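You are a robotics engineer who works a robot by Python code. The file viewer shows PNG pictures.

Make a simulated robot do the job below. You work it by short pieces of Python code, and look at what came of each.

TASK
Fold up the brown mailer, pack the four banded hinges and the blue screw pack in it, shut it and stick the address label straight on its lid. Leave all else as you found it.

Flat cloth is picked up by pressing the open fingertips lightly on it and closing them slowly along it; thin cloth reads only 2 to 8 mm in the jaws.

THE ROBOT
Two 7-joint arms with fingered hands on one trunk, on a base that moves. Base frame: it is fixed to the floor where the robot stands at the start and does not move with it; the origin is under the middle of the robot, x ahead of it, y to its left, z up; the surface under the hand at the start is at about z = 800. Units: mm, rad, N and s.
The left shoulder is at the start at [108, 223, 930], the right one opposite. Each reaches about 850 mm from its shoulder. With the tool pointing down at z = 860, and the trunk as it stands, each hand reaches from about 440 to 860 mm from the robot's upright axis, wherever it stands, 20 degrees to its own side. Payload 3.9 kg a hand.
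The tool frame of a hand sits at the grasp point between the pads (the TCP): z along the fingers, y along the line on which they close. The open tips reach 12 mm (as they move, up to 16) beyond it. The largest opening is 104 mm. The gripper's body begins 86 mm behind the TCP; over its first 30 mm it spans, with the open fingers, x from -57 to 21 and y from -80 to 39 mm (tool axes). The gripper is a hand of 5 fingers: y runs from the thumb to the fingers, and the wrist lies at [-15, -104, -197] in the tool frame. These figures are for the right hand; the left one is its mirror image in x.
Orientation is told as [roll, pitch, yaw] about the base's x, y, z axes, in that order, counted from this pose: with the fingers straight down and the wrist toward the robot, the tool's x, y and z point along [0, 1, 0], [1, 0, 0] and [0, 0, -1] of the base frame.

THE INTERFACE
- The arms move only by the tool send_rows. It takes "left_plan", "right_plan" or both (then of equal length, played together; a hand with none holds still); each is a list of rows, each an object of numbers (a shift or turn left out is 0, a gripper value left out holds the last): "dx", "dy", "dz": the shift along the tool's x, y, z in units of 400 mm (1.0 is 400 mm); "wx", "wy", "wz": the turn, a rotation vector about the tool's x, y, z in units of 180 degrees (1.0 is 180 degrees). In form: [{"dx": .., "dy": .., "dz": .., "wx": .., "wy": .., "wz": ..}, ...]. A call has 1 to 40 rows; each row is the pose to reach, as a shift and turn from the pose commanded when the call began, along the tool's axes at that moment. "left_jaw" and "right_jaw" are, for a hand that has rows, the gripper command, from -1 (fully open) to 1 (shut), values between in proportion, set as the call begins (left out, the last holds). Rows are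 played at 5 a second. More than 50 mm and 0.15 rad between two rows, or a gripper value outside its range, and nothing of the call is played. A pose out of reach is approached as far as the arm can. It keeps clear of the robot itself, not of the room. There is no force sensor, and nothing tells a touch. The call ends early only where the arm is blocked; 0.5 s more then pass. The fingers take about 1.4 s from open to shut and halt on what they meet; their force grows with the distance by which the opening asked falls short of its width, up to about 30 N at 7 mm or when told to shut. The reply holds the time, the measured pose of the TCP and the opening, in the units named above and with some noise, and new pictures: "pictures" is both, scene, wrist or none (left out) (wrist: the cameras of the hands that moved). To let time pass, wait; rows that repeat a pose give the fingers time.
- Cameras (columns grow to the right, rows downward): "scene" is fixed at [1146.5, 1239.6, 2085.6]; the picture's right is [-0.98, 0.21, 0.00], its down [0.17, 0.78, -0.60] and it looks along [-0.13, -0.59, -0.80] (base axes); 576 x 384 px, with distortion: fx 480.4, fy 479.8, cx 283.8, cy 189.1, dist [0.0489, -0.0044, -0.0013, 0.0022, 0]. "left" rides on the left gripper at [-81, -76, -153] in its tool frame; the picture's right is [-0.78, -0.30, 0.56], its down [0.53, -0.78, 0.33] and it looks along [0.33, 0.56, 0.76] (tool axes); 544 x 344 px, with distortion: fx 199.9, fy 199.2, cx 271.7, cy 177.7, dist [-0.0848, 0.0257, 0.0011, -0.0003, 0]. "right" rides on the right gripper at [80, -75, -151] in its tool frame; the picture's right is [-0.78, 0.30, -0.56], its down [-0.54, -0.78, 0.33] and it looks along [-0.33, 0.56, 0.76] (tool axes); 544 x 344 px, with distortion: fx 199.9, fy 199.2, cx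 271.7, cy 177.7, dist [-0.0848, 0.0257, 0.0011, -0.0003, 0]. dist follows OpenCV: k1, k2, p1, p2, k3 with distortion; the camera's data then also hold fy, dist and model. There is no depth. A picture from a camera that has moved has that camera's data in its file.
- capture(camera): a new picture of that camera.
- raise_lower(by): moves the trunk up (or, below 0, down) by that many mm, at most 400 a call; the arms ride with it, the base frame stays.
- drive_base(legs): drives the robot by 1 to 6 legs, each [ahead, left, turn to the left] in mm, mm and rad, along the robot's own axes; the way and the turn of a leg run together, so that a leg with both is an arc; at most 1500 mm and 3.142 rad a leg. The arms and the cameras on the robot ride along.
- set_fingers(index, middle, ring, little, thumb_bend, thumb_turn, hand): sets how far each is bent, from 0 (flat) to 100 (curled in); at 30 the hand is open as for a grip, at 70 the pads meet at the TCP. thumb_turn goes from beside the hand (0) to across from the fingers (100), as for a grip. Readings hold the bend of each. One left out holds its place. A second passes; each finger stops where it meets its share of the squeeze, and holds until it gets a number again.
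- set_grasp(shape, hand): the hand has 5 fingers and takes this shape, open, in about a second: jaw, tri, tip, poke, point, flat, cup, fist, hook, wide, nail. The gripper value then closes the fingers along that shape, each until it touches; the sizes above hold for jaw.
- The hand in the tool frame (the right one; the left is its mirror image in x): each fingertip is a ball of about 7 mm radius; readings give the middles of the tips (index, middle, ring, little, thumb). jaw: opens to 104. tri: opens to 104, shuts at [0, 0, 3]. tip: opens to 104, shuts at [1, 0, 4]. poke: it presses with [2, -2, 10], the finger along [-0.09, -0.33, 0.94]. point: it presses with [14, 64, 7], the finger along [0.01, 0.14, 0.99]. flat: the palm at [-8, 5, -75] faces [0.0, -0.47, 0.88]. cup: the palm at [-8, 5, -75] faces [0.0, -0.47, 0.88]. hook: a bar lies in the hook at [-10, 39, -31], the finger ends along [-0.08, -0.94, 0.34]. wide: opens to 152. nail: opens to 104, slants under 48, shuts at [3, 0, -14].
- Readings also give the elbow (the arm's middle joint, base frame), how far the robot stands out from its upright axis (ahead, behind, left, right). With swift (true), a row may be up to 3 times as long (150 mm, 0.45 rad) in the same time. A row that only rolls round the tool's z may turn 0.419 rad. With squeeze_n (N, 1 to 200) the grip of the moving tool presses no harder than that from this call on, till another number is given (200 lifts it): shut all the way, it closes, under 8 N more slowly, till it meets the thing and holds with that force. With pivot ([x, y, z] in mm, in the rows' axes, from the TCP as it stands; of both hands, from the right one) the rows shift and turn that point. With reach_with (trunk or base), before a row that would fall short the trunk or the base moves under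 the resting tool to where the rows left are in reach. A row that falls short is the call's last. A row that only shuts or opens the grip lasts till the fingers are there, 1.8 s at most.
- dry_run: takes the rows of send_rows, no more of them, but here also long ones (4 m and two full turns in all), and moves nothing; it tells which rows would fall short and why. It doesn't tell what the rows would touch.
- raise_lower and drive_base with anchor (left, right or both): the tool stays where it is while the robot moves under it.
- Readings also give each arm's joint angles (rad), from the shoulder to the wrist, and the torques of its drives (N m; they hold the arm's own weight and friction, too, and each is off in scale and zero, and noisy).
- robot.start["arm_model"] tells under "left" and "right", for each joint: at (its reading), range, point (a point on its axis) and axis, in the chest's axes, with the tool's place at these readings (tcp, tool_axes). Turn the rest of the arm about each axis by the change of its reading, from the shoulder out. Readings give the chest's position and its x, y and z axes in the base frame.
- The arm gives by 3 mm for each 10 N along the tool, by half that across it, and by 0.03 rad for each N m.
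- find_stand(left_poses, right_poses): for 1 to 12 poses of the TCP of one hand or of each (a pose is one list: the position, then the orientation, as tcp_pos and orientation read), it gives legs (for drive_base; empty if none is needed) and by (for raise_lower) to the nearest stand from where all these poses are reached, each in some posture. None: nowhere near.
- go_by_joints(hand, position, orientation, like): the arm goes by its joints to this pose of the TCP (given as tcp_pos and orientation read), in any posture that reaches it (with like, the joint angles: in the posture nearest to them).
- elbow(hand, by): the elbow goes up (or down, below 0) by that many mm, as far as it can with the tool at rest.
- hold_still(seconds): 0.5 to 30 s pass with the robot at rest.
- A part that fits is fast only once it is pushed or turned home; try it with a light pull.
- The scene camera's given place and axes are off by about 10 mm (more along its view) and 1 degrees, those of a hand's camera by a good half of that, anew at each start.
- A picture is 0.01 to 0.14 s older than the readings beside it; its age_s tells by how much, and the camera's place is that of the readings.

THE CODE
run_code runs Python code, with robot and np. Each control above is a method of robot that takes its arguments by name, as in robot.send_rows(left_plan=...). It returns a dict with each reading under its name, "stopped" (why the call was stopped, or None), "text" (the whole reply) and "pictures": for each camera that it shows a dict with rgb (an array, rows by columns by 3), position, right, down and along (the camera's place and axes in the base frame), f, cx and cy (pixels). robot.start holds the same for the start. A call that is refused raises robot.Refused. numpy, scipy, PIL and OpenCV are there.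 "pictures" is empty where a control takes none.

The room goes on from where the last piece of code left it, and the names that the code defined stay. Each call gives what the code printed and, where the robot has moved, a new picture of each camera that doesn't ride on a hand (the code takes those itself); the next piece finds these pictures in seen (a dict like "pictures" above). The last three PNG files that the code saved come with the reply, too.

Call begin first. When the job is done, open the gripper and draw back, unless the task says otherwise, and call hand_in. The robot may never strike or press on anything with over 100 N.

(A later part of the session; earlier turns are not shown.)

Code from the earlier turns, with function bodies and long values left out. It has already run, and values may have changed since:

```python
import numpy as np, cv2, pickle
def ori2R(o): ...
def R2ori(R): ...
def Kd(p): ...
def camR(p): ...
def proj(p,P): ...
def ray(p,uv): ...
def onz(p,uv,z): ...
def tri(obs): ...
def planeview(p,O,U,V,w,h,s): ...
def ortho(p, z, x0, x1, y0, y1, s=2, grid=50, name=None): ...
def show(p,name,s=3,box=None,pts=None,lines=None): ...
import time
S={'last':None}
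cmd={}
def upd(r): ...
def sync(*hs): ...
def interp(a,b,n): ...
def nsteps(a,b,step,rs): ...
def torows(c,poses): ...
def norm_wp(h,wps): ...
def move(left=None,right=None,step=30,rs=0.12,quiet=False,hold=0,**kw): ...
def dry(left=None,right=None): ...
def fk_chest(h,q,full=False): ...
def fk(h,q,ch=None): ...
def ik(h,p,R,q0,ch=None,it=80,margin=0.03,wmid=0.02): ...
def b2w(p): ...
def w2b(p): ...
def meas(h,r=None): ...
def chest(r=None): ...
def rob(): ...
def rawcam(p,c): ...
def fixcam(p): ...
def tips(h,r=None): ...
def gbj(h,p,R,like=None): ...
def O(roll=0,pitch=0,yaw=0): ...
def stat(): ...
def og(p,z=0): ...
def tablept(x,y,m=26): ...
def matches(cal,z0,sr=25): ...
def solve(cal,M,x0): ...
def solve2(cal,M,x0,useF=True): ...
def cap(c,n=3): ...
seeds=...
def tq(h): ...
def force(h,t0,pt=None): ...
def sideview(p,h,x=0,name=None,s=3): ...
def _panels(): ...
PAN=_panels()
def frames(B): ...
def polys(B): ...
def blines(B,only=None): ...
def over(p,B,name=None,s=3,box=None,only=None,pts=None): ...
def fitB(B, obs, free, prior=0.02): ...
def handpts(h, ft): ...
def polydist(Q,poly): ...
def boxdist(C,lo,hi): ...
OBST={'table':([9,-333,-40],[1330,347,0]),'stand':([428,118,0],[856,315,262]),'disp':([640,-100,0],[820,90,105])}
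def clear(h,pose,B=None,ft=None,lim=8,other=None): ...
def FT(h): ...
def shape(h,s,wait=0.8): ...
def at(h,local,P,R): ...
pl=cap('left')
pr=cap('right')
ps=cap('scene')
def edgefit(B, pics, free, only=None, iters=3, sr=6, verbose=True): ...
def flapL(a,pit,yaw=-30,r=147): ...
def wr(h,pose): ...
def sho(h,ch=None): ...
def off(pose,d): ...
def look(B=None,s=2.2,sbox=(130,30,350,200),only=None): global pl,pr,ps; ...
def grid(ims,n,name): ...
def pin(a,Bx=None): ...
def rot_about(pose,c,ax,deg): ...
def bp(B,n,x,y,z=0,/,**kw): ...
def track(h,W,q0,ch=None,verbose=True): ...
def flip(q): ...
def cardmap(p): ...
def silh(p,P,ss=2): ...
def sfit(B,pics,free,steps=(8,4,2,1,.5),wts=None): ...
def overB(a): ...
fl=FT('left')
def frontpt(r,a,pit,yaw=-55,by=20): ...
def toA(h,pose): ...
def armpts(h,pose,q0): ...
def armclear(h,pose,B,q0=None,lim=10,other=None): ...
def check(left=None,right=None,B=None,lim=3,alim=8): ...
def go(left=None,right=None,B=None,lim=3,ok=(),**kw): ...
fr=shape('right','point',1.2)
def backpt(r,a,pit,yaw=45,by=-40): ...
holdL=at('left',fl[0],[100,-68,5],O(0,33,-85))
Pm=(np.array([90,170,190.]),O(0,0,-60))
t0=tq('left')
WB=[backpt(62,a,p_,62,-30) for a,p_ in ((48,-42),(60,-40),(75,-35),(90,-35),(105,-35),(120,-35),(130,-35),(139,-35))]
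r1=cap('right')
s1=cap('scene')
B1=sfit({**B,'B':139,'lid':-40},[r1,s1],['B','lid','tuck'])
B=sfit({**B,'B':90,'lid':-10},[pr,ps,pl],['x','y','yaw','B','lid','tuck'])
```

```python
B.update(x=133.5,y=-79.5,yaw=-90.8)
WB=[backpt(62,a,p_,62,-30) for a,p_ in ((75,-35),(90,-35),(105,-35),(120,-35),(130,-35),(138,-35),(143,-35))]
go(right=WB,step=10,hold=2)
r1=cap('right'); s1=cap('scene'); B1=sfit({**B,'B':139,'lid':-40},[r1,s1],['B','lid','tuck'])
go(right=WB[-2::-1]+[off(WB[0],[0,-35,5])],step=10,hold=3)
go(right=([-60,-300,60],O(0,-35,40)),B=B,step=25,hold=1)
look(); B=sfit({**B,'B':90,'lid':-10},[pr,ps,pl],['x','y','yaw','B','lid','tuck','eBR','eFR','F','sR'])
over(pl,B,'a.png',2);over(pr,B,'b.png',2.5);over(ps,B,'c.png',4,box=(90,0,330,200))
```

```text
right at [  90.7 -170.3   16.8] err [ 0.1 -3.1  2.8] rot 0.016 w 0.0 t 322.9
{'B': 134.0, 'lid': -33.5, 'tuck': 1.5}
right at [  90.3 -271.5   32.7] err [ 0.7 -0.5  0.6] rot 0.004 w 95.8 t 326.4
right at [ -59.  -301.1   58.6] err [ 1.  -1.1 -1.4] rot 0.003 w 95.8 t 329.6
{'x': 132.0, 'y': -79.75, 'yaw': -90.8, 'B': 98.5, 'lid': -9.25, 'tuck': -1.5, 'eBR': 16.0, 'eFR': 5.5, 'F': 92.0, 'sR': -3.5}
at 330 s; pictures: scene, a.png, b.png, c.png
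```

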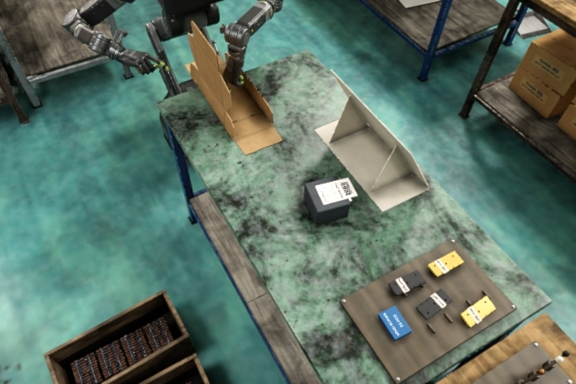

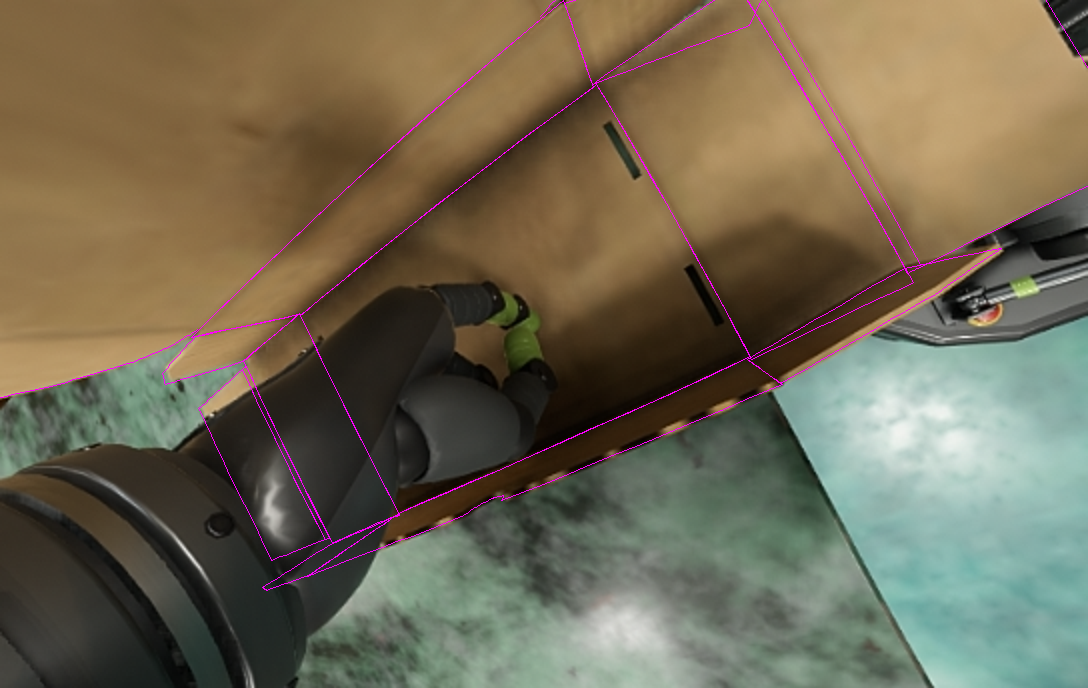

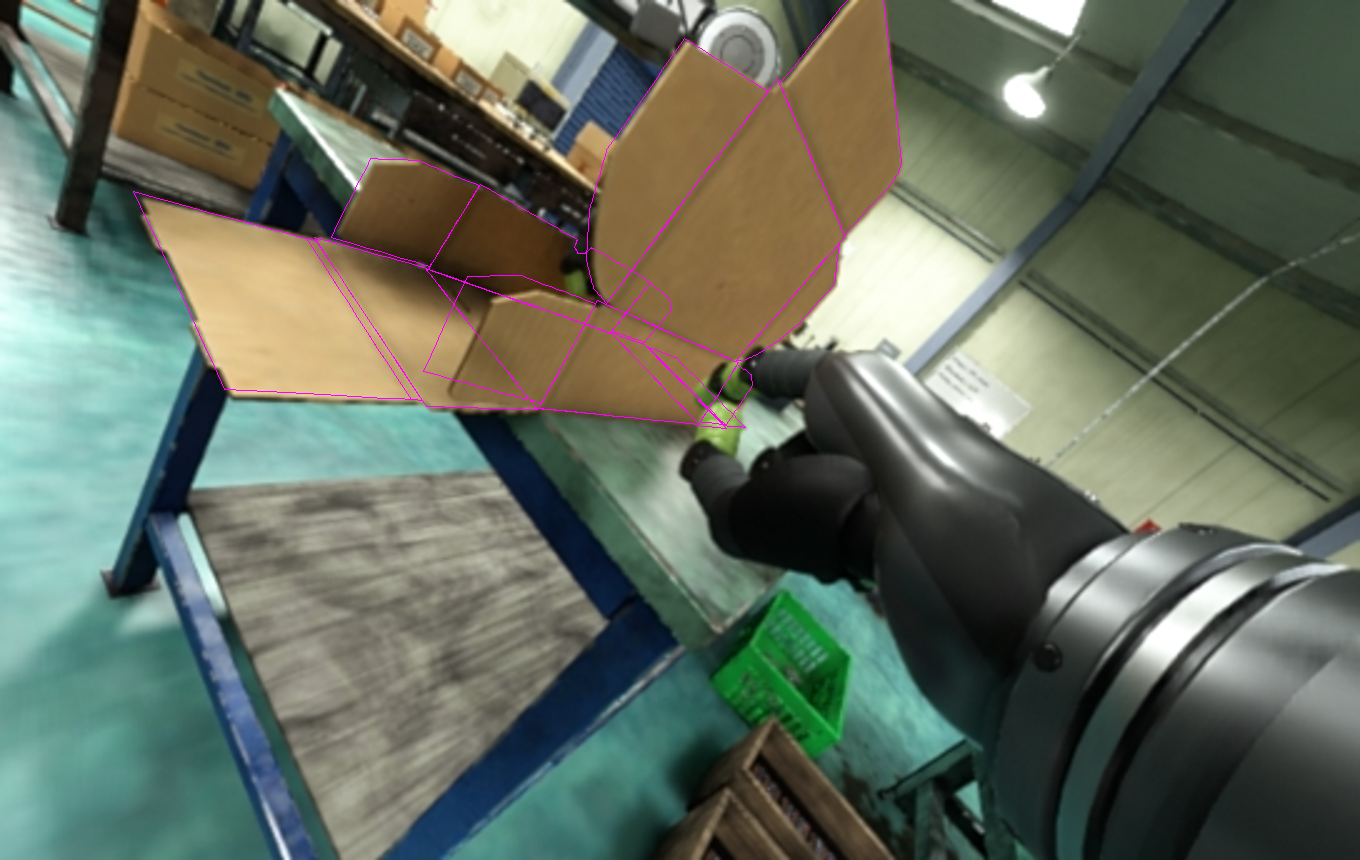

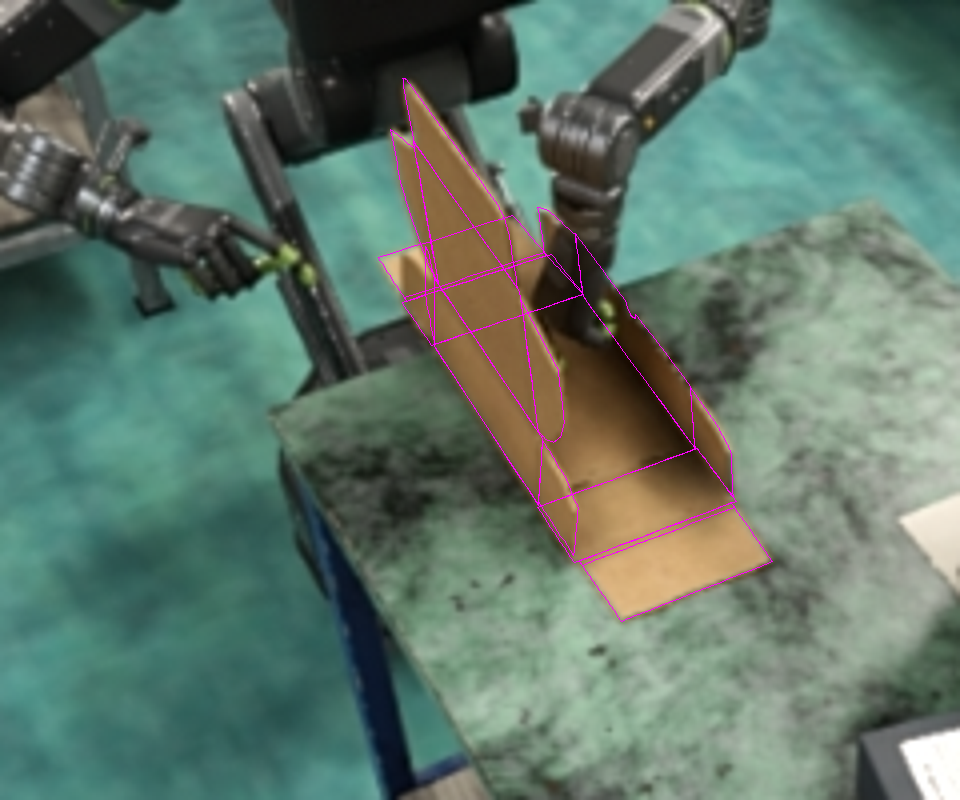

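```python
lib9=r'''
def mindist(h,pose,Bx,ft,skip=(),other=None,pan=None):
    C,Rr,N=handpts(h,ft); tipmask=np.zeros(len(C),bool)
    for nm in skip: tipmask[np.where(N==nm)[0][-3:]]=True
    C=C@pose[1].T+pose[0]; F=frames(Bx) if pan is None else pan; best=(1e9,'')
    for n,(lo,hi) in OBST.items():
        d=boxdist(C,lo,hi)-Rr; k=d.argmin(); best=min(best,(d[k],n+':'+N[k]))
    for n in PAN:
        d=polydist((C-F[n][1])@F[n][0],PAN[n][3])-Rr-1; d[tipmask]+=12; k=d.argmin(); best=min(best,(d[k],n+':'+N[k]))
    if other is not None:
        h2='left' if h=='right' else 'right'; C2,R2,N2=handpts(h2,other[1]); C2=C2@other[0][1].T+other[0][0]
        d=(np.linalg.norm(C[:,None]-C2[None],axis=-1)-R2[None]).min(1)-Rr-8; k=d.argmin(); best=min(best,(d[k],'other:'+N[k]))
    return best
def orient_dp(h,ft,local,steps,rolls,pitches,yaws,pref,skip=('index',),other=None,cap_=12,sm=0.004,pw=0.001):
    G=np.array([(r,p,y) for r in rolls for p in pitches for y in yaws],float); Rs=[O(*g) for g in G]
    cost=[];info=[]
    for P,Bx in steps:
        F=frames(Bx); m=[mindist(h,at(h,local,P,R),Bx,ft,skip,other,F) for R in Rs]; info.append(m)
        cost.append(np.maximum(0,cap_-np.array([x[0] for x in m]))**1.3+pw*((G-pref)**2).sum(1))
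    T=sm*((G[:,None]-G[None])**2).sum(-1); acc=cost[0]; bk=[]
    for c in cost[1:]:
        M=acc[None]+T; bk.append(M.argmin(1)); acc=M.min(1)+c
    k=[int(acc.argmin())]
    for b in bk[::-1]: k.append(int(b[k[-1]]))
    k=k[::-1]
    for i,j in enumerate(k): print(np.round(steps[i][0]),G[j],round(info[i][j][0]),info[i][j][1])
    return [at(h,local,steps[i][0],Rs[j]) for i,j in enumerate(k)]
def earpt(B,n,a,r=58,z=28,d=9):
    sx=1 if n[1]=='B' else -1; sy=1 if n[2]=='L' else -1
    return bp(B,n,sx*(81.5+z),sy*(124+r),-d,**{n:a})
'''
open('lib9.py','w').write(lib9); exec(lib9)
B.update(eBR=0,eFR=6,tuck=0)
holdL=at('left',fl[0],[150,-70,6],O(0,20,-75))
print(clear('left',holdL,B,lim=15),armclear('left',holdL,B,lim=25)[1])
go(left=[off(cmd['left'],[0,0,25]),off(holdL,[0,0,22])],step=20); go(left=holdL,step=5)
A=[-8,20,45,70,95,118,138]
t=time.time()
WE=orient_dp('right',fr,fr[0],[(earpt(B,'eBR',a),{**B,'eBR':max(a,0),'B':98 if a<20 else 92}) for a in A],[-20,0,20],[-55,-40,-25,-10],[-30,-15,0,15,30,45],[0,-30,10],other=(holdL,fl))
print(time.time()-t); print(dry(right=WE)); print([armclear('right',w,B)[1] for w in WE])
```

```text
{'table:index': -1, 'base:index': -3, 'F:little': 8, 'F:ring': 9, 'F:middle': 10, 'F:thumb': 1} {}
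left at [149.5  -9.2  47.8] err [ 0.6  0.8 -1.5] rot 0.008 w 96.1 t 331.3
left at [148.5 -10.1  30.7] err [-0.4 -0.2  3.4] rot 0.012 w 96.1 t 332.7
[ -49. -171.   31.] [  0. -25.  15.] 17 eBR:index
[ -50. -143.   27.] [  0. -25.  15.] 9 eBR:index
[ -40. -120.   24.] [  0. -25.  15.] 10 eBR:index
[ -21. -104.   21.] [  0. -25.  15.] 12 eBR:index
[  4. -97.  20.] [  0. -25.  15.] 13 eBR:index
[  27. -101.   20.] [  0. -25.   0.] 13 table:index
[  45. -111.   22.] [  0. -25. -15.] 14 eBR:index
5.526889801025391
right hand would fall short: row 1, 2, 3, 4, 5, 6, 7 (row 1: joint 4 at its end (1 is at the shoulder); short by 66.0 mm and 0.244 rad; another posture of the arm reaches the last pose; with reach_with the robot looks for a place from which the rows are in reach)
right fingertips at the last pose, as now bent (base frame): [[1084.0, -242.0, 825.0], [1111.0, -328.0, 848.0], [1127.0, -332.0, 852.0], [1139.0, -333.0, 855.0], [1083.0, -281.0, 835.0]]
[{}, {}, {}, {}, {}, {}, {}]
at 333 s; pictures: scene
```

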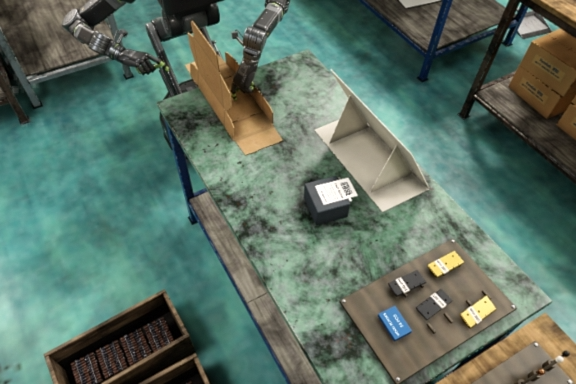

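```python
go(left=[off(cmd['left'],[0,0,30]),at('left',fl[0],[110,-75,40],O(0,18,-60))],step=20)
upd(robot.raise_lower(by=90)); upd(robot.drive_base(legs=[[-35,0,0]])); sync(); stat()
holdL=at('left',fl[0],[115,-78,6],O(0,18,-60))
print(clear('left',holdL,B,lim=15),armclear('left',holdL,B,lim=25)[1])
go(left=[off(holdL,[0,0,80]),off(holdL,[0,0,22])],B=B,step=20); go(left=holdL,step=5)
WE=orient_dp('right',fr,fr[0],[(earpt(B,'eBR',a),{**B,'eBR':max(a,0),'B':98 if a<20 else 92}) for a in A],[-20,0,20],[-55,-40,-25,-10],[-30,-15,0,15,30,45],[0,-30,10],other=(holdL,fl))
print(dry(right=[off(WE[0],[-10,-40,20])]+WE)); print([armclear('right',w,B)[1] for w in WE])
```

```text
left at [ 94.4 -16.1  59.9] err [1.3 0.6 0.6] rot 0.012 w 96.1 t 334.2
left [ 57.1 -16.1 149.2] [  0.3  17.9 -60.1] point 96.1 [29.0, 100.0, 100.0, 100.0, 99.0, 87.0] q [1.36, 0.096, -1.025, 1.185, 1.138, -1.59, -0.113] elbow [-137.  246.  274.]
right [ -94.2 -299.6  148.5] [  0.2 -35.   40.2] point 95.8 [29.0, 100.0, 100.0, 100.0, 99.0, 87.0] q [-0.257, 0.757, 0.545, 2.169, 1.662, -0.99, -0.67] elbow [-509. -445.  125.]
robot [-482.752    7.743   -0.006] chest [-494.    9.  352.] tilt 0.057 [-267.0, 124.0] t 337.3
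{'table:index': -1, 'base:index': -3, 'F:little': 7, 'F:ring': 9, 'F:middle': 14, 'F:thumb': 10} {}
left at [ 99.2 -19.8  46.5] err [ 1.2 -0.1 -0.8] rot 0.004 w 96.1 t 339.2
left at [ 98.5 -18.5  29.2] err [0.4 1.1 3.9] rot 0.009 w 96.1 t 340.5
[ -49. -171.   31.] [  0. -25.  15.] 17 eBR:index
[ -50. -143.   27.] [  0. -25.  15.] 9 eBR:index
[ -40. -120.   24.] [  0. -25.  15.] 10 eBR:index
[ -21. -104.   21.] [  0. -25.  15.] 12 eBR:index
[  4. -97.  20.] [  0. -25.  15.] 13 eBR:index
[  27. -101.   20.] [  0. -25.   0.] 13 table:index
[  45. -111.   22.] [  0. -25. -15.] 14 eBR:index
every row is in reach
right fingertips at the last pose, as now bent (base frame): [[1084.0, -242.0, 826.0], [1112.0, -328.0, 850.0], [1127.0, -332.0, 853.0], [1139.0, -333.0, 856.0], [1083.0, -281.0, 837.0]]
[{}, {}, {}, {}, {}, {}, {}]
at 341 s; pictures: scene
```

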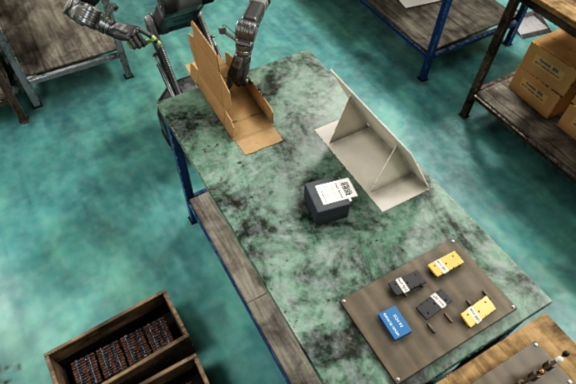

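```python
def earpath(n,A,ors,h='right',ft=None,z=33,r=58):
    return [at(h,ft[0],earpt({**B,n[1]:92},n,a,r=r,z=z),O(*o)) for a,o in zip(A,ors)]
A=[-10,20,45,70,95,116,132]; ors=[(0,-25,15)]*5+[(0,-25,2),(0,-25,-10)]
WE=earpath('eBR',A,ors,ft=fr)
go(right=[off(WE[0],[-25,-50,30]),WE[0]],B=B,step=25)
go(right=WE[1:],step=8,hold=2)
r1=cap('right'); l1=cap('left')
go(right=WE[-2:2:-1]+[off(WE[3],[-25,10,10])],step=10,hold=2)
look()
grid([over(r1,{**B,'eBR':132,'B':92},s=1.5),over(l1,{**B,'eBR':132,'B':92},s=1.5)],2,'c.png');over(pr,{**B,'eBR':88,'B':92},'b.png',2.5);over(pl,{**B,'eBR':88,'B':92},'a.png',2.5)
```

```text
right at [ -99.  -202.9   12.5] err [0.1 0.3 0.1] rot 0.006 w 95.8 t 343.2
right at [ -17.1 -111.3   10.3] err [-0.2  1.4  0.3] rot 0.006 w 0.0 t 348.2
right at [ -95.  -123.7   19.5] err [ 0.8 -0.5 -0.4] rot 0.005 w 0.0 t 351.0
at 351 s; pictures: scene, c.png, b.png, a.png
```

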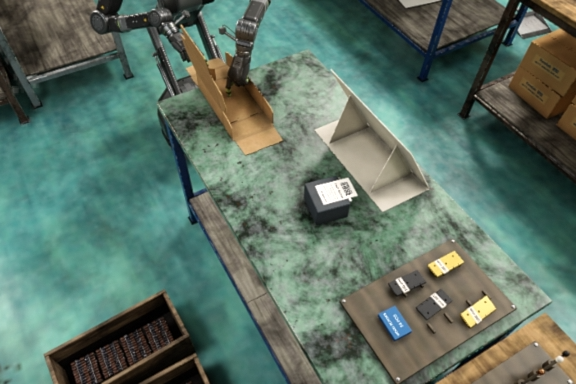

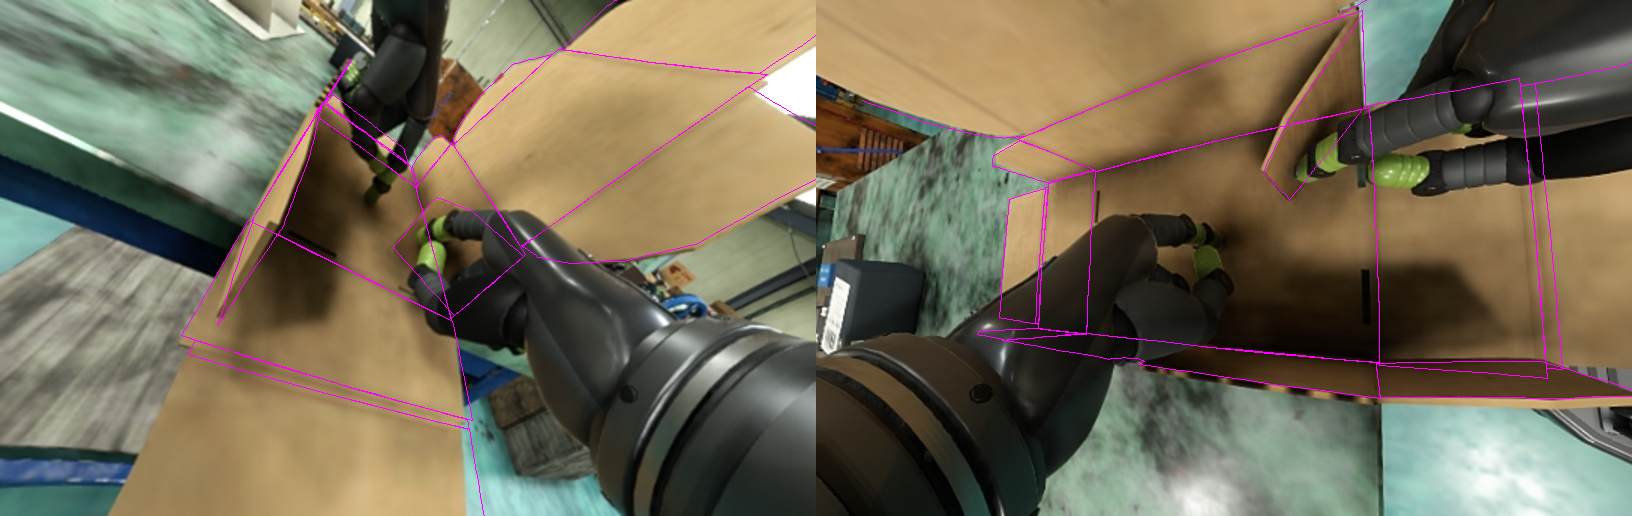

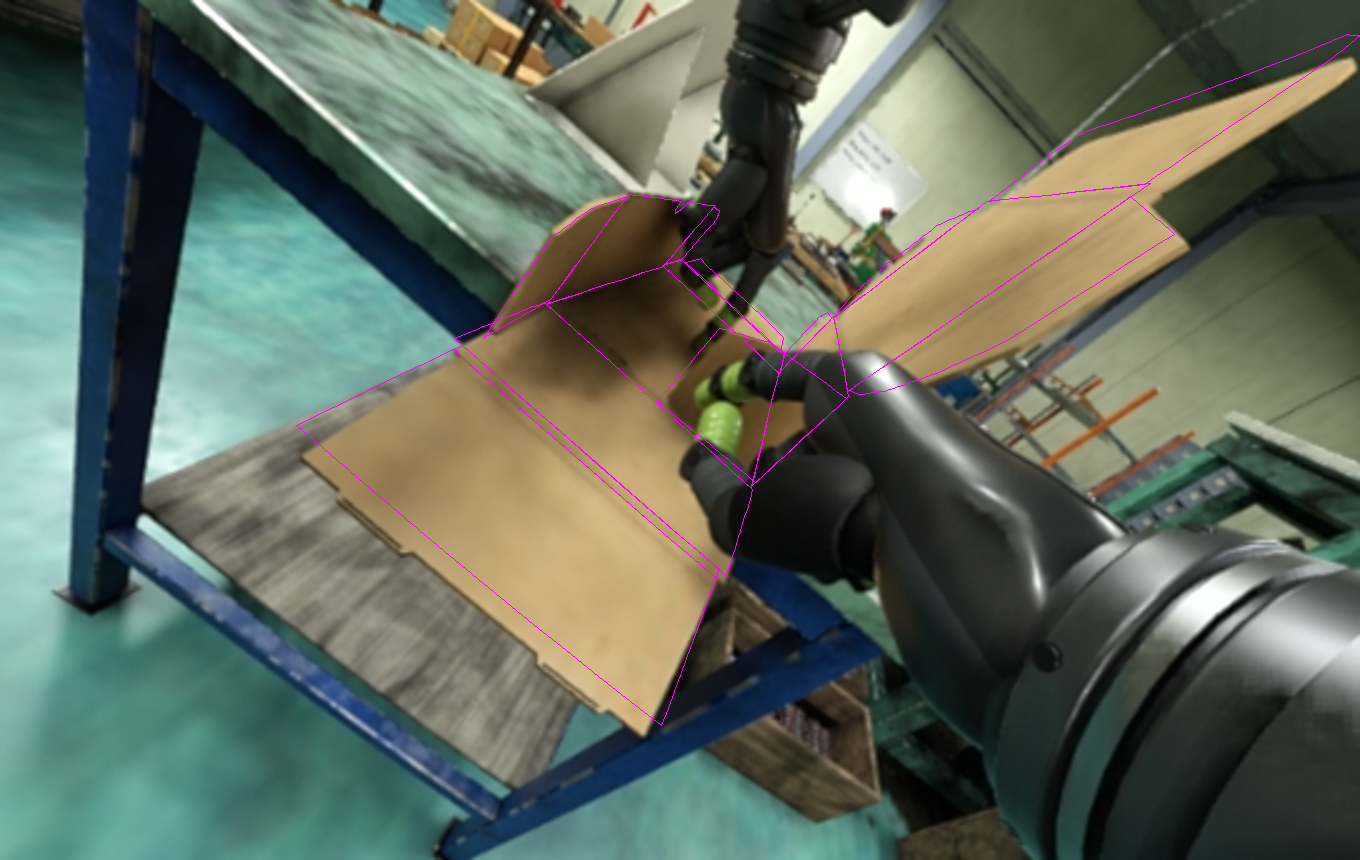

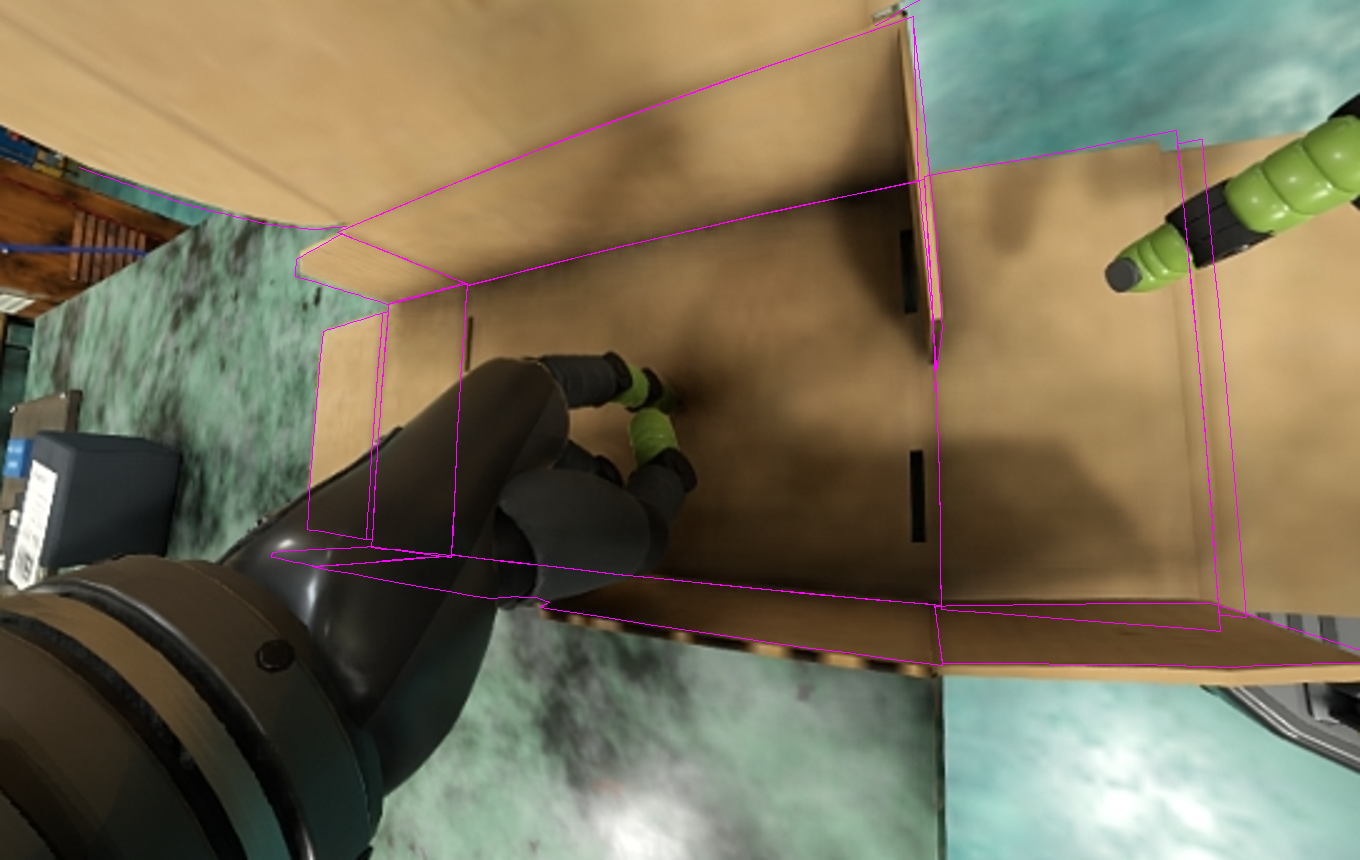

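```python
B.update(eBR=89,B=91,sR=-7,F=91,eFR=4)
A=[-10,20,45,70,95,116,133]
WE=orient_dp('right',fr,fr[0],[(earpt(B,'eFR',a,z=35),{**B,'eFR':max(a,4)}) for a in A],[-20,0,20,40],[-55,-40,-25,-10],[-45,-30,-15,0,15,30],[0,-30,0],other=(holdL,fl),cap_=10)
pre=[off(cmd['right'],[-30,0,75]),off(WE[0],[-30,15,80]),off(WE[0],[-30,15,10])]
print(dry(right=pre+WE)); print([armclear('right',w,B)[1] for w in WE]); print(check(right=pre+WE[:1],B=B))
```

```text
[-46.  23.  36.] [  0. -40. -15.] 19 eFR:index
[-49.  -8.  36.] [  0. -40. -15.] 11 eFR:index
[-39. -31.  35.] [  0. -40.   0.] 12 eFR:index
[-20. -48.  35.] [  0. -40.   0.] 12 eFR:index
[  4. -56.  35.] [  0. -40.   0.] 13 eFR:index
[ 26. -53.  35.] [  0. -40.   0.] 12 eFR:index
[ 41. -46.  35.] [  0. -40.   0.] 13 eFR:index
right hand would fall short: row 1, 2 (row 1: joint 4 at its end (1 is at the shoulder); short by 35.0 mm and 0.0 rad; another posture of the arm reaches the last pose; with reach_with the robot looks for a place from which the rows are in reach)
right fingertips at the last pose, as now bent (base frame): [[1025.0, -265.0, 839.0], [1073.0, -344.0, 839.0], [1089.0, -345.0, 841.0], [1101.0, -344.0, 844.0], [1033.0, -305.0, 839.0]]
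[{}, {}, {}, {}, {}, {}, {}]
{}
at 351 s; pictures: scene
```

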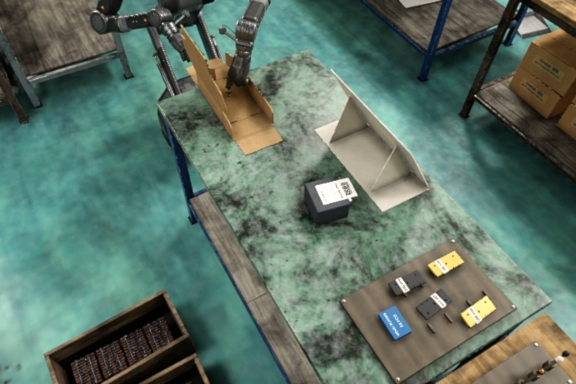

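```python
pre=[at('right',fr[0],[-85,-70,40],O(0,-40,0)),at('right',fr[0],[-92,-10,40],O(0,-40,-10)),at('right',fr[0],[-88,28,38],O(0,-40,-15))]
go(right=pre+WE[:1],B=B,step=20)
go(right=WE[1:],step=8,hold=2)
l1=cap('left')
go(right=WE[-2:2:-1]+[off(WE[3],[-25,-10,10])],step=10,hold=2)
look(); B['eFR']=89
over(l1,{**B,'eFR':133},'c.png',1.5);over(pr,B,'b.png',2.5);over(pl,B,'a.png',2.5)
```

```text
right at [-94.5  23.2   0.7] err [0.9 0.7 0.2] rot 0.003 w 0.0 t 355.4
right at [ -5.9 -59.5  -0.5] err [ 0.3 -0.5  0.1] rot 0.003 w 0.0 t 360.9
right at [-90.8 -71.5   9.3] err [ 1.7 -0.6 -0. ] rot 0.004 w 0.0 t 364.1
at 364 s; pictures: scene, c.png, b.png, a.png
```

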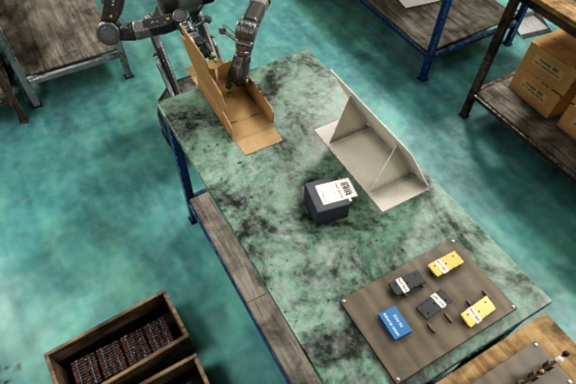

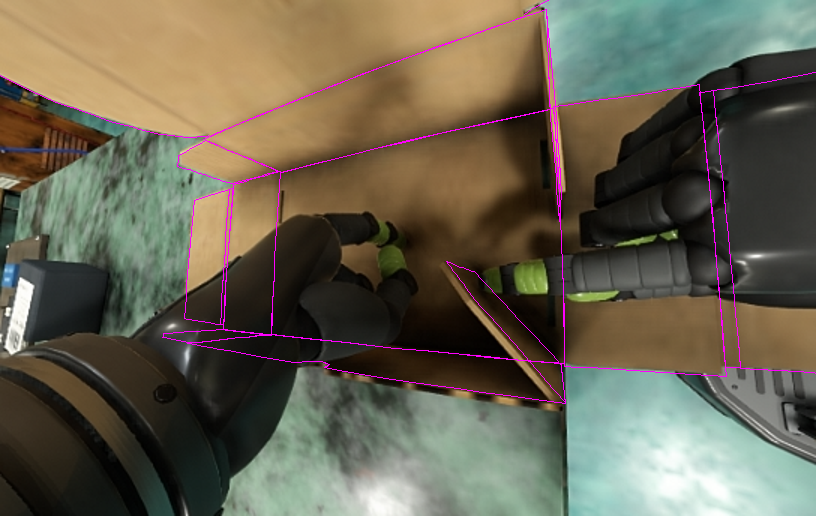

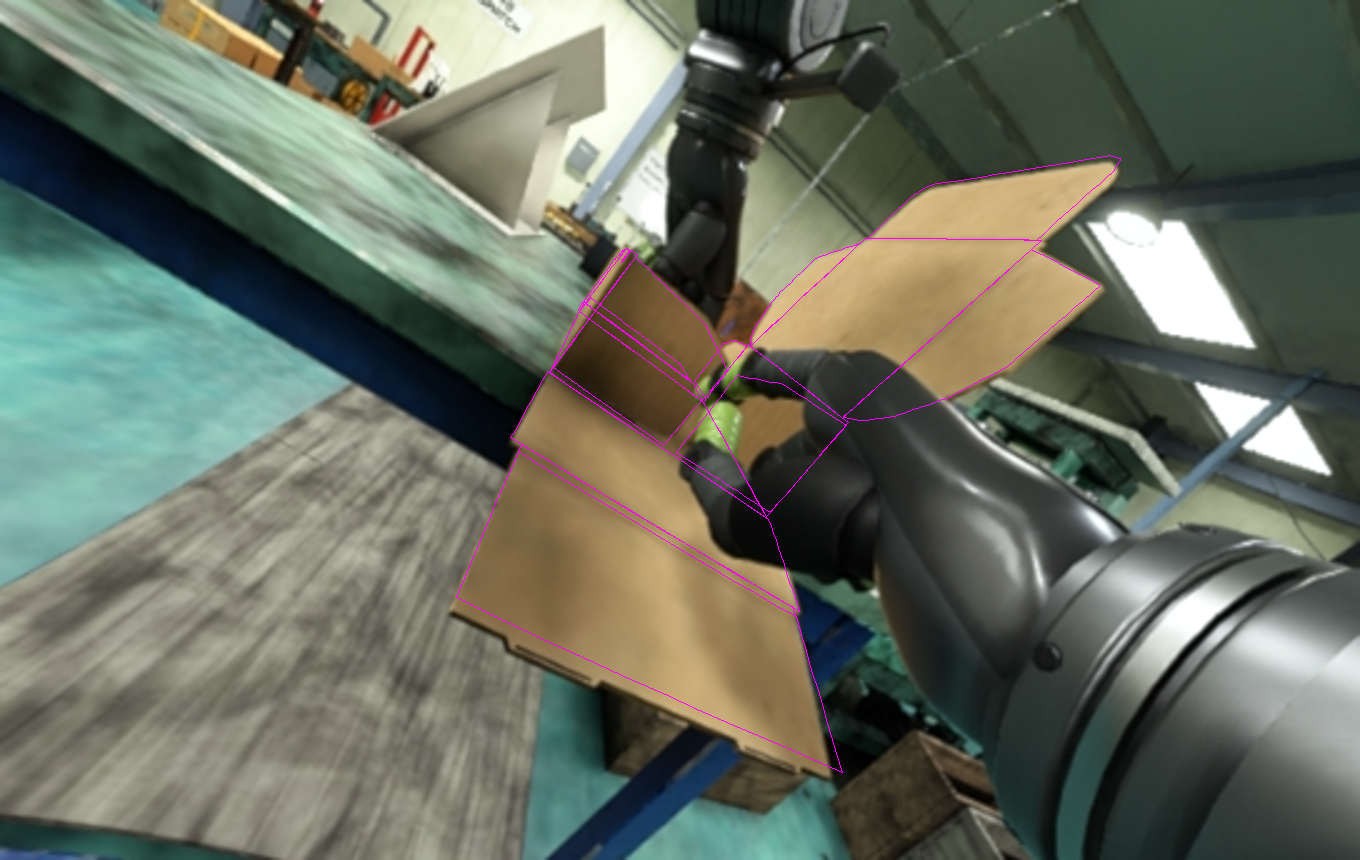

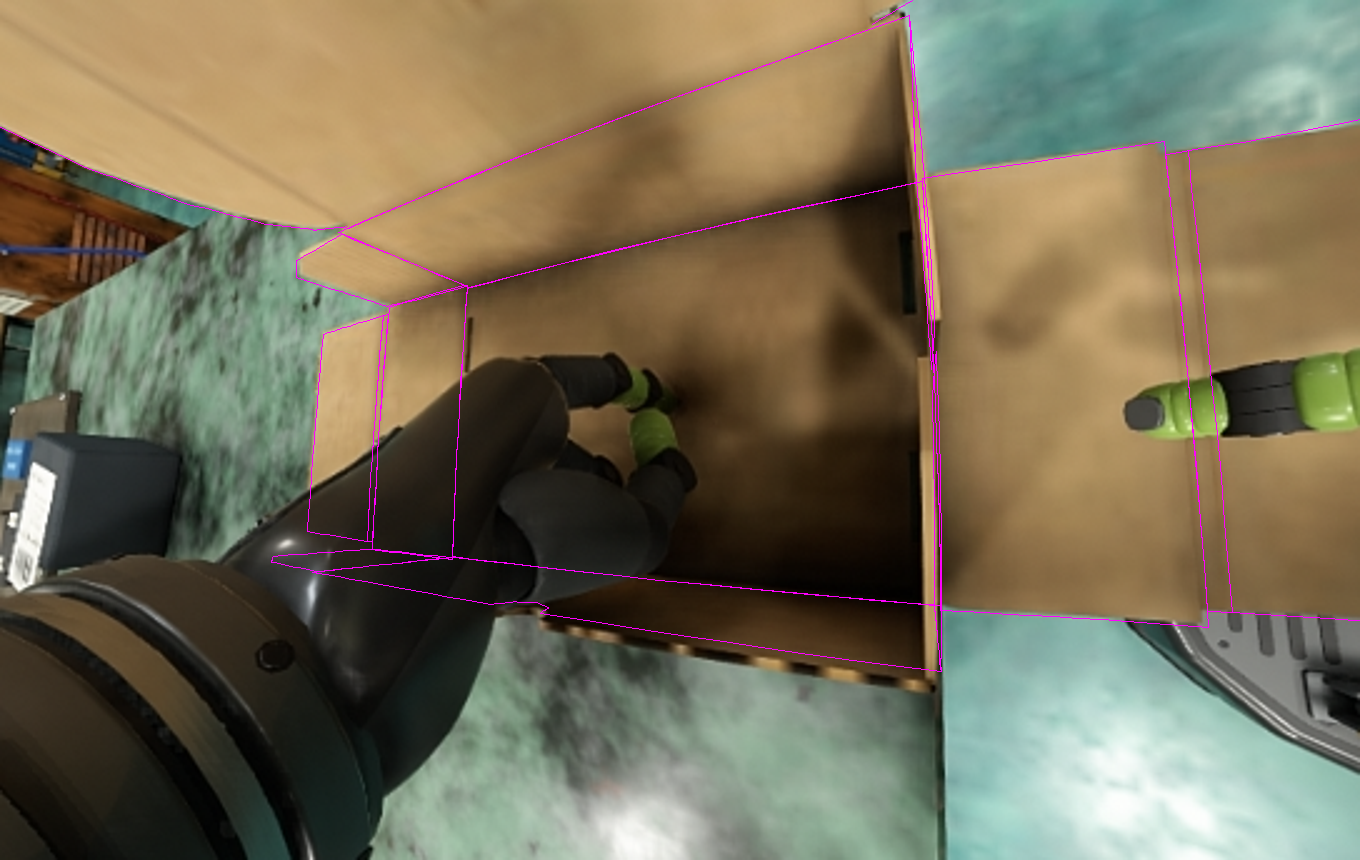

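```python
B.update(F=90,eFR=90,sR=-7,iR=-2)
go(right=[at('right',fr[0],[-100,-180,45],O(0,-45,0)),at('right',fr[0],[-90,-280,20],O(0,-55,-5))],B=B,step=25)
go(left=[off(cmd['left'],[0,0,30])],step=20)
upd(robot.drive_base(legs=[[55,0,0]])); sync()
holdL=at('left',fl[0],[180,-78,6],O(0,15,-62))
print(clear('left',holdL,B,lim=15),armclear('left',holdL,B,lim=25)[1],np.linalg.norm(wr('left',holdL)-sho('left')))
go(left=[off(holdL,[0,0,22])],B=B,step=20); go(left=holdL,step=5)
fr=shape('right','jaw',1.2); print(fr); stat()
look(); B=sfit(B,[pl,pr,ps],['x','y','yaw','B','lid','F','sR','iR'],steps=(2,1,.5)); over(pl,B,'a.png',2);over(pr,B,'b.png',2);over(ps,B,'c.png',4,box=(90,0,330,200))
```

```text
right at [-126.7 -289.   -27.5] err [ 1.1  0.5 -0.6] rot 0.005 w 0.0 t 366.9
left at [ 97.8 -18.7  54.9] err [-0.3  0.9 -0.4] rot 0.004 w 96.0 t 367.7
{'table:index': -1, 'base:index': -3, 'F:little': 5, 'F:ring': 6, 'F:middle': 13, 'F:thumb': 7} {} 599.2725586662523
left at [163.1 -19.1  45.9] err [-1.6 -0.9  1.7] rot 0.002 w 96.0 t 369.7
left at [163.5 -20.4  25.2] err [-1.2 -2.1  3. ] rot 0.006 w 96.0 t 371.0
[[  6.5  59.3   2.8]
 [-10.8  58.7   4.2]
 [-27.8  59.8  -0.3]
 [-43.   53.9 -18.5]
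 [  0.1 -60.2   1.5]]
left [163.2 -20.1  24.9] [  0.1  14.6 -62. ] point 0.0 [27.0, 100.0, 100.0, 100.0, 99.0, 87.0] q [1.227, -0.005, -1.031, 0.815, 1.065, -1.286, -0.414] elbow [-93. 217. 229.]
right [ -73.  -290.7  -28.1] [  0.3 -54.9  -5.3] jaw 101.4 [30.0, 30.0, 30.0, 33.0, 30.0, 97.0] q [-0.033, 1.101, -1.098, 2.009, -1.412, -1.286, 2.211] elbow [-407. -494.  187.]
robot [-421.444   11.702   -0.003] chest [-440.   10.  352.] tilt 0.057 [-267.0, 124.0] t 373.2
{'x': 133.0, 'y': -79.25, 'yaw': -90.55, 'B': 90.5, 'lid': -9.5, 'F': 87.0, 'sR': -11.0, 'iR': 2.5}
at 373 s; pictures: scene, a.png, b.png, c.png
```

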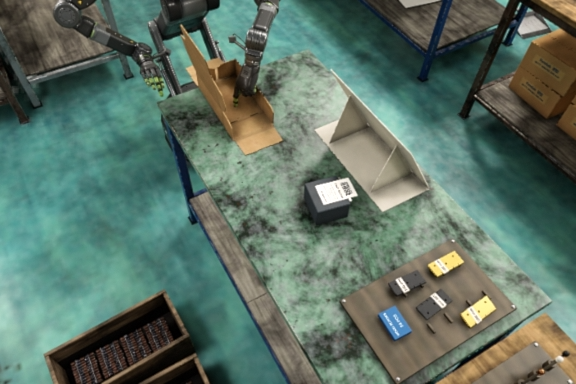

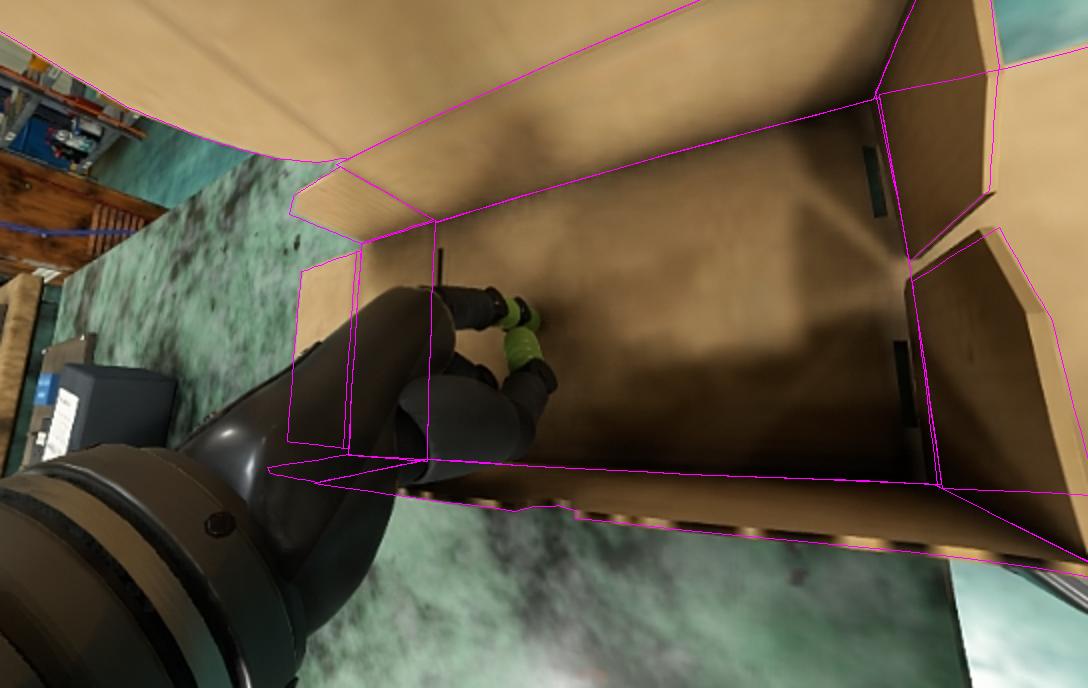

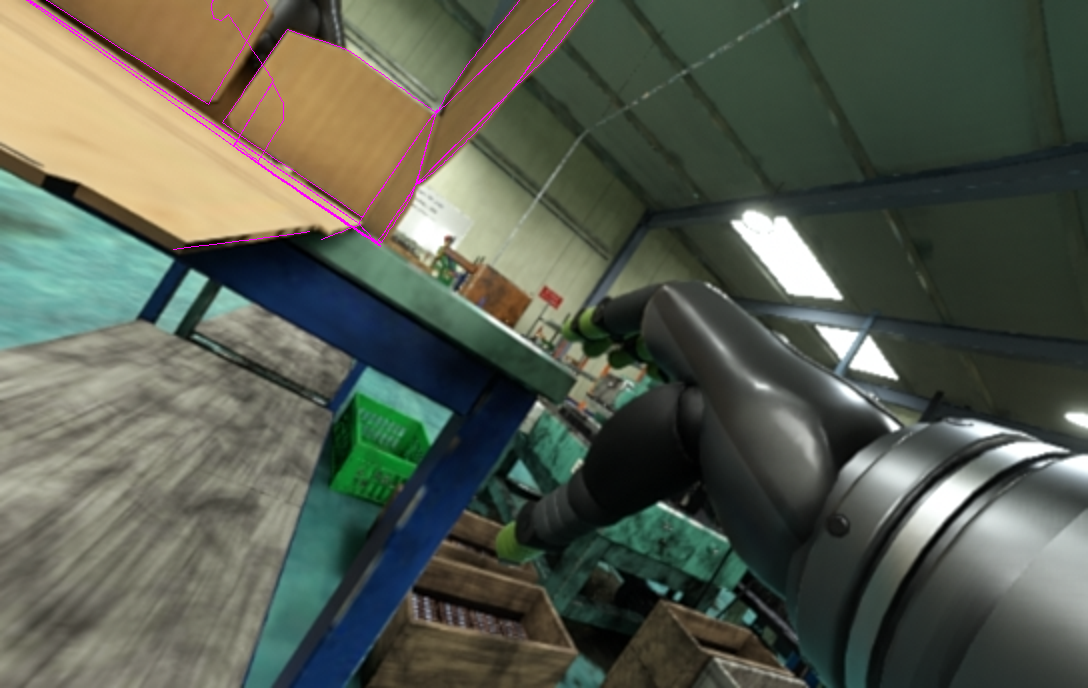

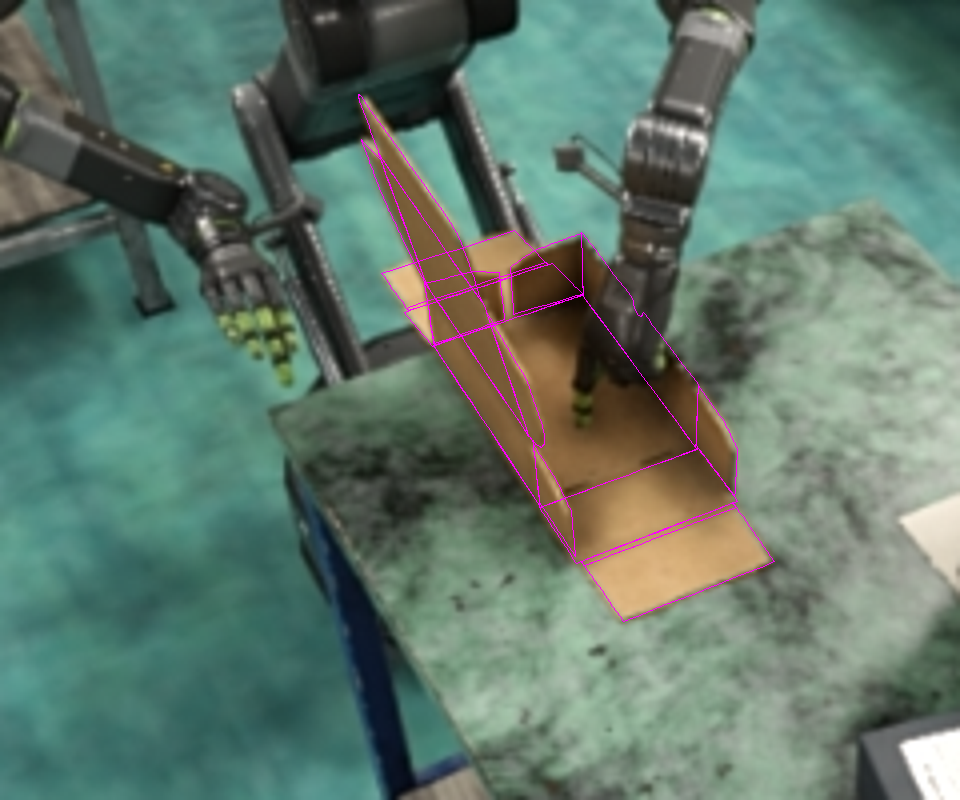

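```python
B.update(F=88,sR=-10,iR=1,B=90.5)
def side_axes(Bx,s):
    Rb,t=frames(Bx)['base']; sy=1 if s=='L' else -1
    inward=-sy*Rb[:,1]; return inward,np.degrees(np.arctan2(inward[1],inward[0])),sy
def lift_pose(Bx,h,s,a,pit,r=145,lat=11):
    inward,yaw,sy=side_axes(Bx,s); R=O(0,pit,yaw); sg=1 if h=='right' else -1
    P=bp(Bx,'s'+s,0,sy*(126.2+r),-9,**{'s'+s:a})
    return at(h,[-lat*sg,59.5,3.5],P,R)
def roll_pose(Bx,h,s,phi,zt,rho=60,sa=90,sq=0,lat=11):
    inward,yaw,sy=side_axes(Bx,s); sg=1 if h=='right' else -1
    kw={'s'+s:sa,'t'+s:phi/2,'i'+s:phi/2}
    T=bp(Bx,'s'+s,0,sy*(126.2+zt),-8.5,**kw); Fc=bp(Bx,'i'+s,0,sy*(211.5+rho),-8.5,**kw)
    d=Fc-T; D=np.linalg.norm(d); pit=-np.degrees(np.arctan2(d[2],d@inward)); R=O(0,pit,yaw)
    j=float(np.clip(1-2*(D-sq-15)/104,-1,1))
    return at(h,[-lat*sg,0,3],(T+Fc)/2,R),j,D,pit,{**Bx,**kw}
def jawft(h,j):
    D=15+(1-j)/2*104; sg=1 if h=='right' else -1
    return np.array([[6,D/2,3.5],[-11,D/2,4],[-27.5,D/2+1,0],[-42.5,D/2+(2 if D<90 else -2),-12-7*(D/119)**2],[0,-D/2,2.5]])*[sg,1,1]
LP=[(-16,-76),(0,-76),(20,-76),(40,-78),(60,-82),(75,-85),(87,-88)]
WL=[lift_pose(B,'right','R',a,p_) for a,p_ in LP]
for w,(a,p_) in zip(WL,LP): print(a,w[0].round(),clear('right',w,{**B,'sR':max(a,-10),'iR':0},other=(holdL,fl),lim=6))
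RP=[(0,32,56),(20,32,56),(40,32,56),(60,34,57),(80,36,58),(100,36,58),(120,36,58),(140,34,56),(155,32,54),(168,30,52),(178,28,52)]
WR=[roll_pose(B,'right','R',*k) for k in RP]
q=S['last']['right_joint angles']
for (w,j,D,pit,Bx),k in zip(WR,RP):
    q,ac=armclear('right',w,Bx,q,lim=20)
    print(k,w[0].round(),round(j,2),round(D),round(pit),clear('right',w,Bx,ft=jawft('right',j),other=(holdL,fl),lim=6),ac)
pre=[(np.array([-120,-290,-115.]),O(0,-70,-8)),off(WL[0],[0,-40,-12])]
print(check(right=pre,B=B)); print(dry(right=pre+WL+[w[0] for w in WR]))
```

```text
-16 [-148.  -66. -105.] {'iR:middle': 4}
0 [-156.  -65.  -65.] {'iR:little': 2, 'iR:ring': -3, 'iR:middle': -6, 'iR:index': -2}
20 [-150.  -66.  -15.] {'iR:ring': 1, 'iR:middle': 0, 'iR:index': 1}
40 [-126.  -66.   30.] {'iR:ring': 2, 'iR:middle': 1, 'iR:index': 1}
60 [-85. -66.  64.] {'iR:ring': 4, 'iR:middle': 1, 'iR:index': 1}
75 [-48. -67.  80.] {'iR:ring': 4, 'iR:middle': 0, 'iR:index': 1}
87 [-15. -67.  86.] {'iR:ring': 4, 'iR:middle': 0, 'iR:index': 1}
(0, 32, 56) [ -5. -67.  88.] -0.81 109 -90 {'eFR:thumb': 3, 'sR:thumb': 1, 'iR:ring': 3, 'iR:middle': -1, 'iR:index': 0} {}
(20, 32, 56) [  6. -67.  88.] -0.84 111 -79 {'eFR:thumb': 3, 'sR:thumb': 1, 'iR:ring': 3, 'iR:middle': -1, 'iR:index': 0} {}
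(40, 32, 56) [ 16. -67.  85.] -0.81 109 -68 {'eFR:thumb': 3, 'sR:thumb': 1, 'iR:ring': 3, 'iR:middle': -1, 'iR:index': 0} {}
(60, 34, 57) [ 24. -67.  80.] -0.7 103 -57 {'eFR:thumb': 3, 'sR:thumb': 1, 'iR:ring': 3, 'iR:middle': -1, 'iR:index': 0} {}
(80, 36, 58) [ 30. -67.  72.] -0.54 95 -44 {'eFR:thumb': 3, 'sR:thumb': 1, 'iR:ring': 3, 'iR:middle': -1, 'iR:index': 0} {}
(100, 36, 58) [ 33. -67.  62.] -0.35 85 -32 {'eFR:thumb': 3, 'sR:thumb': 0, 'iR:ring': 3, 'iR:middle': -1, 'iR:index': 0} {}
(120, 36, 58) [ 32. -67.  52.] -0.11 73 -20 {'eFR:thumb': 3, 'sR:thumb': 0, 'iR:ring': 3, 'iR:middle': 0, 'iR:index': 0} {}
(140, 34, 56) [ 26. -67.  43.] 0.18 58 -10 {'eFR:thumb': 2, 'sR:thumb': 0, 'iR:ring': 3, 'iR:middle': 0, 'iR:index': 0} {}
(155, 32, 54) [ 21. -67.  38.] 0.42 45 -4 {'eFR:thumb': 2, 'sR:thumb': 0, 'iR:ring': 2, 'iR:middle': 0, 'iR:index': 0} {}
(168, 30, 52) [ 15. -67.  34.] 0.64 34 -1 {'eFR:thumb': 2, 'sR:thumb': 0, 'iR:little': 5, 'iR:ring': 2, 'iR:middle': 0, 'iR:index': 0} {}
(178, 28, 52) [ 11. -67.  32.] 0.81 25 1 {'eFR:thumb': 2, 'eFR:index': 6, 'sR:thumb': 0, 'iR:little': 3, 'iR:ring': 1, 'iR:middle': 0, 'iR:index': 0} {}
{}
every row is in reach
right fingertips at the last pose, as now bent (base frame): [[1032.0, -235.0, 829.0], [1049.0, -231.0, 828.0], [1065.0, -225.0, 832.0], [1081.0, -226.0, 850.0], [1072.0, -348.0, 832.0]]
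at 373 s; pictures: scene
```

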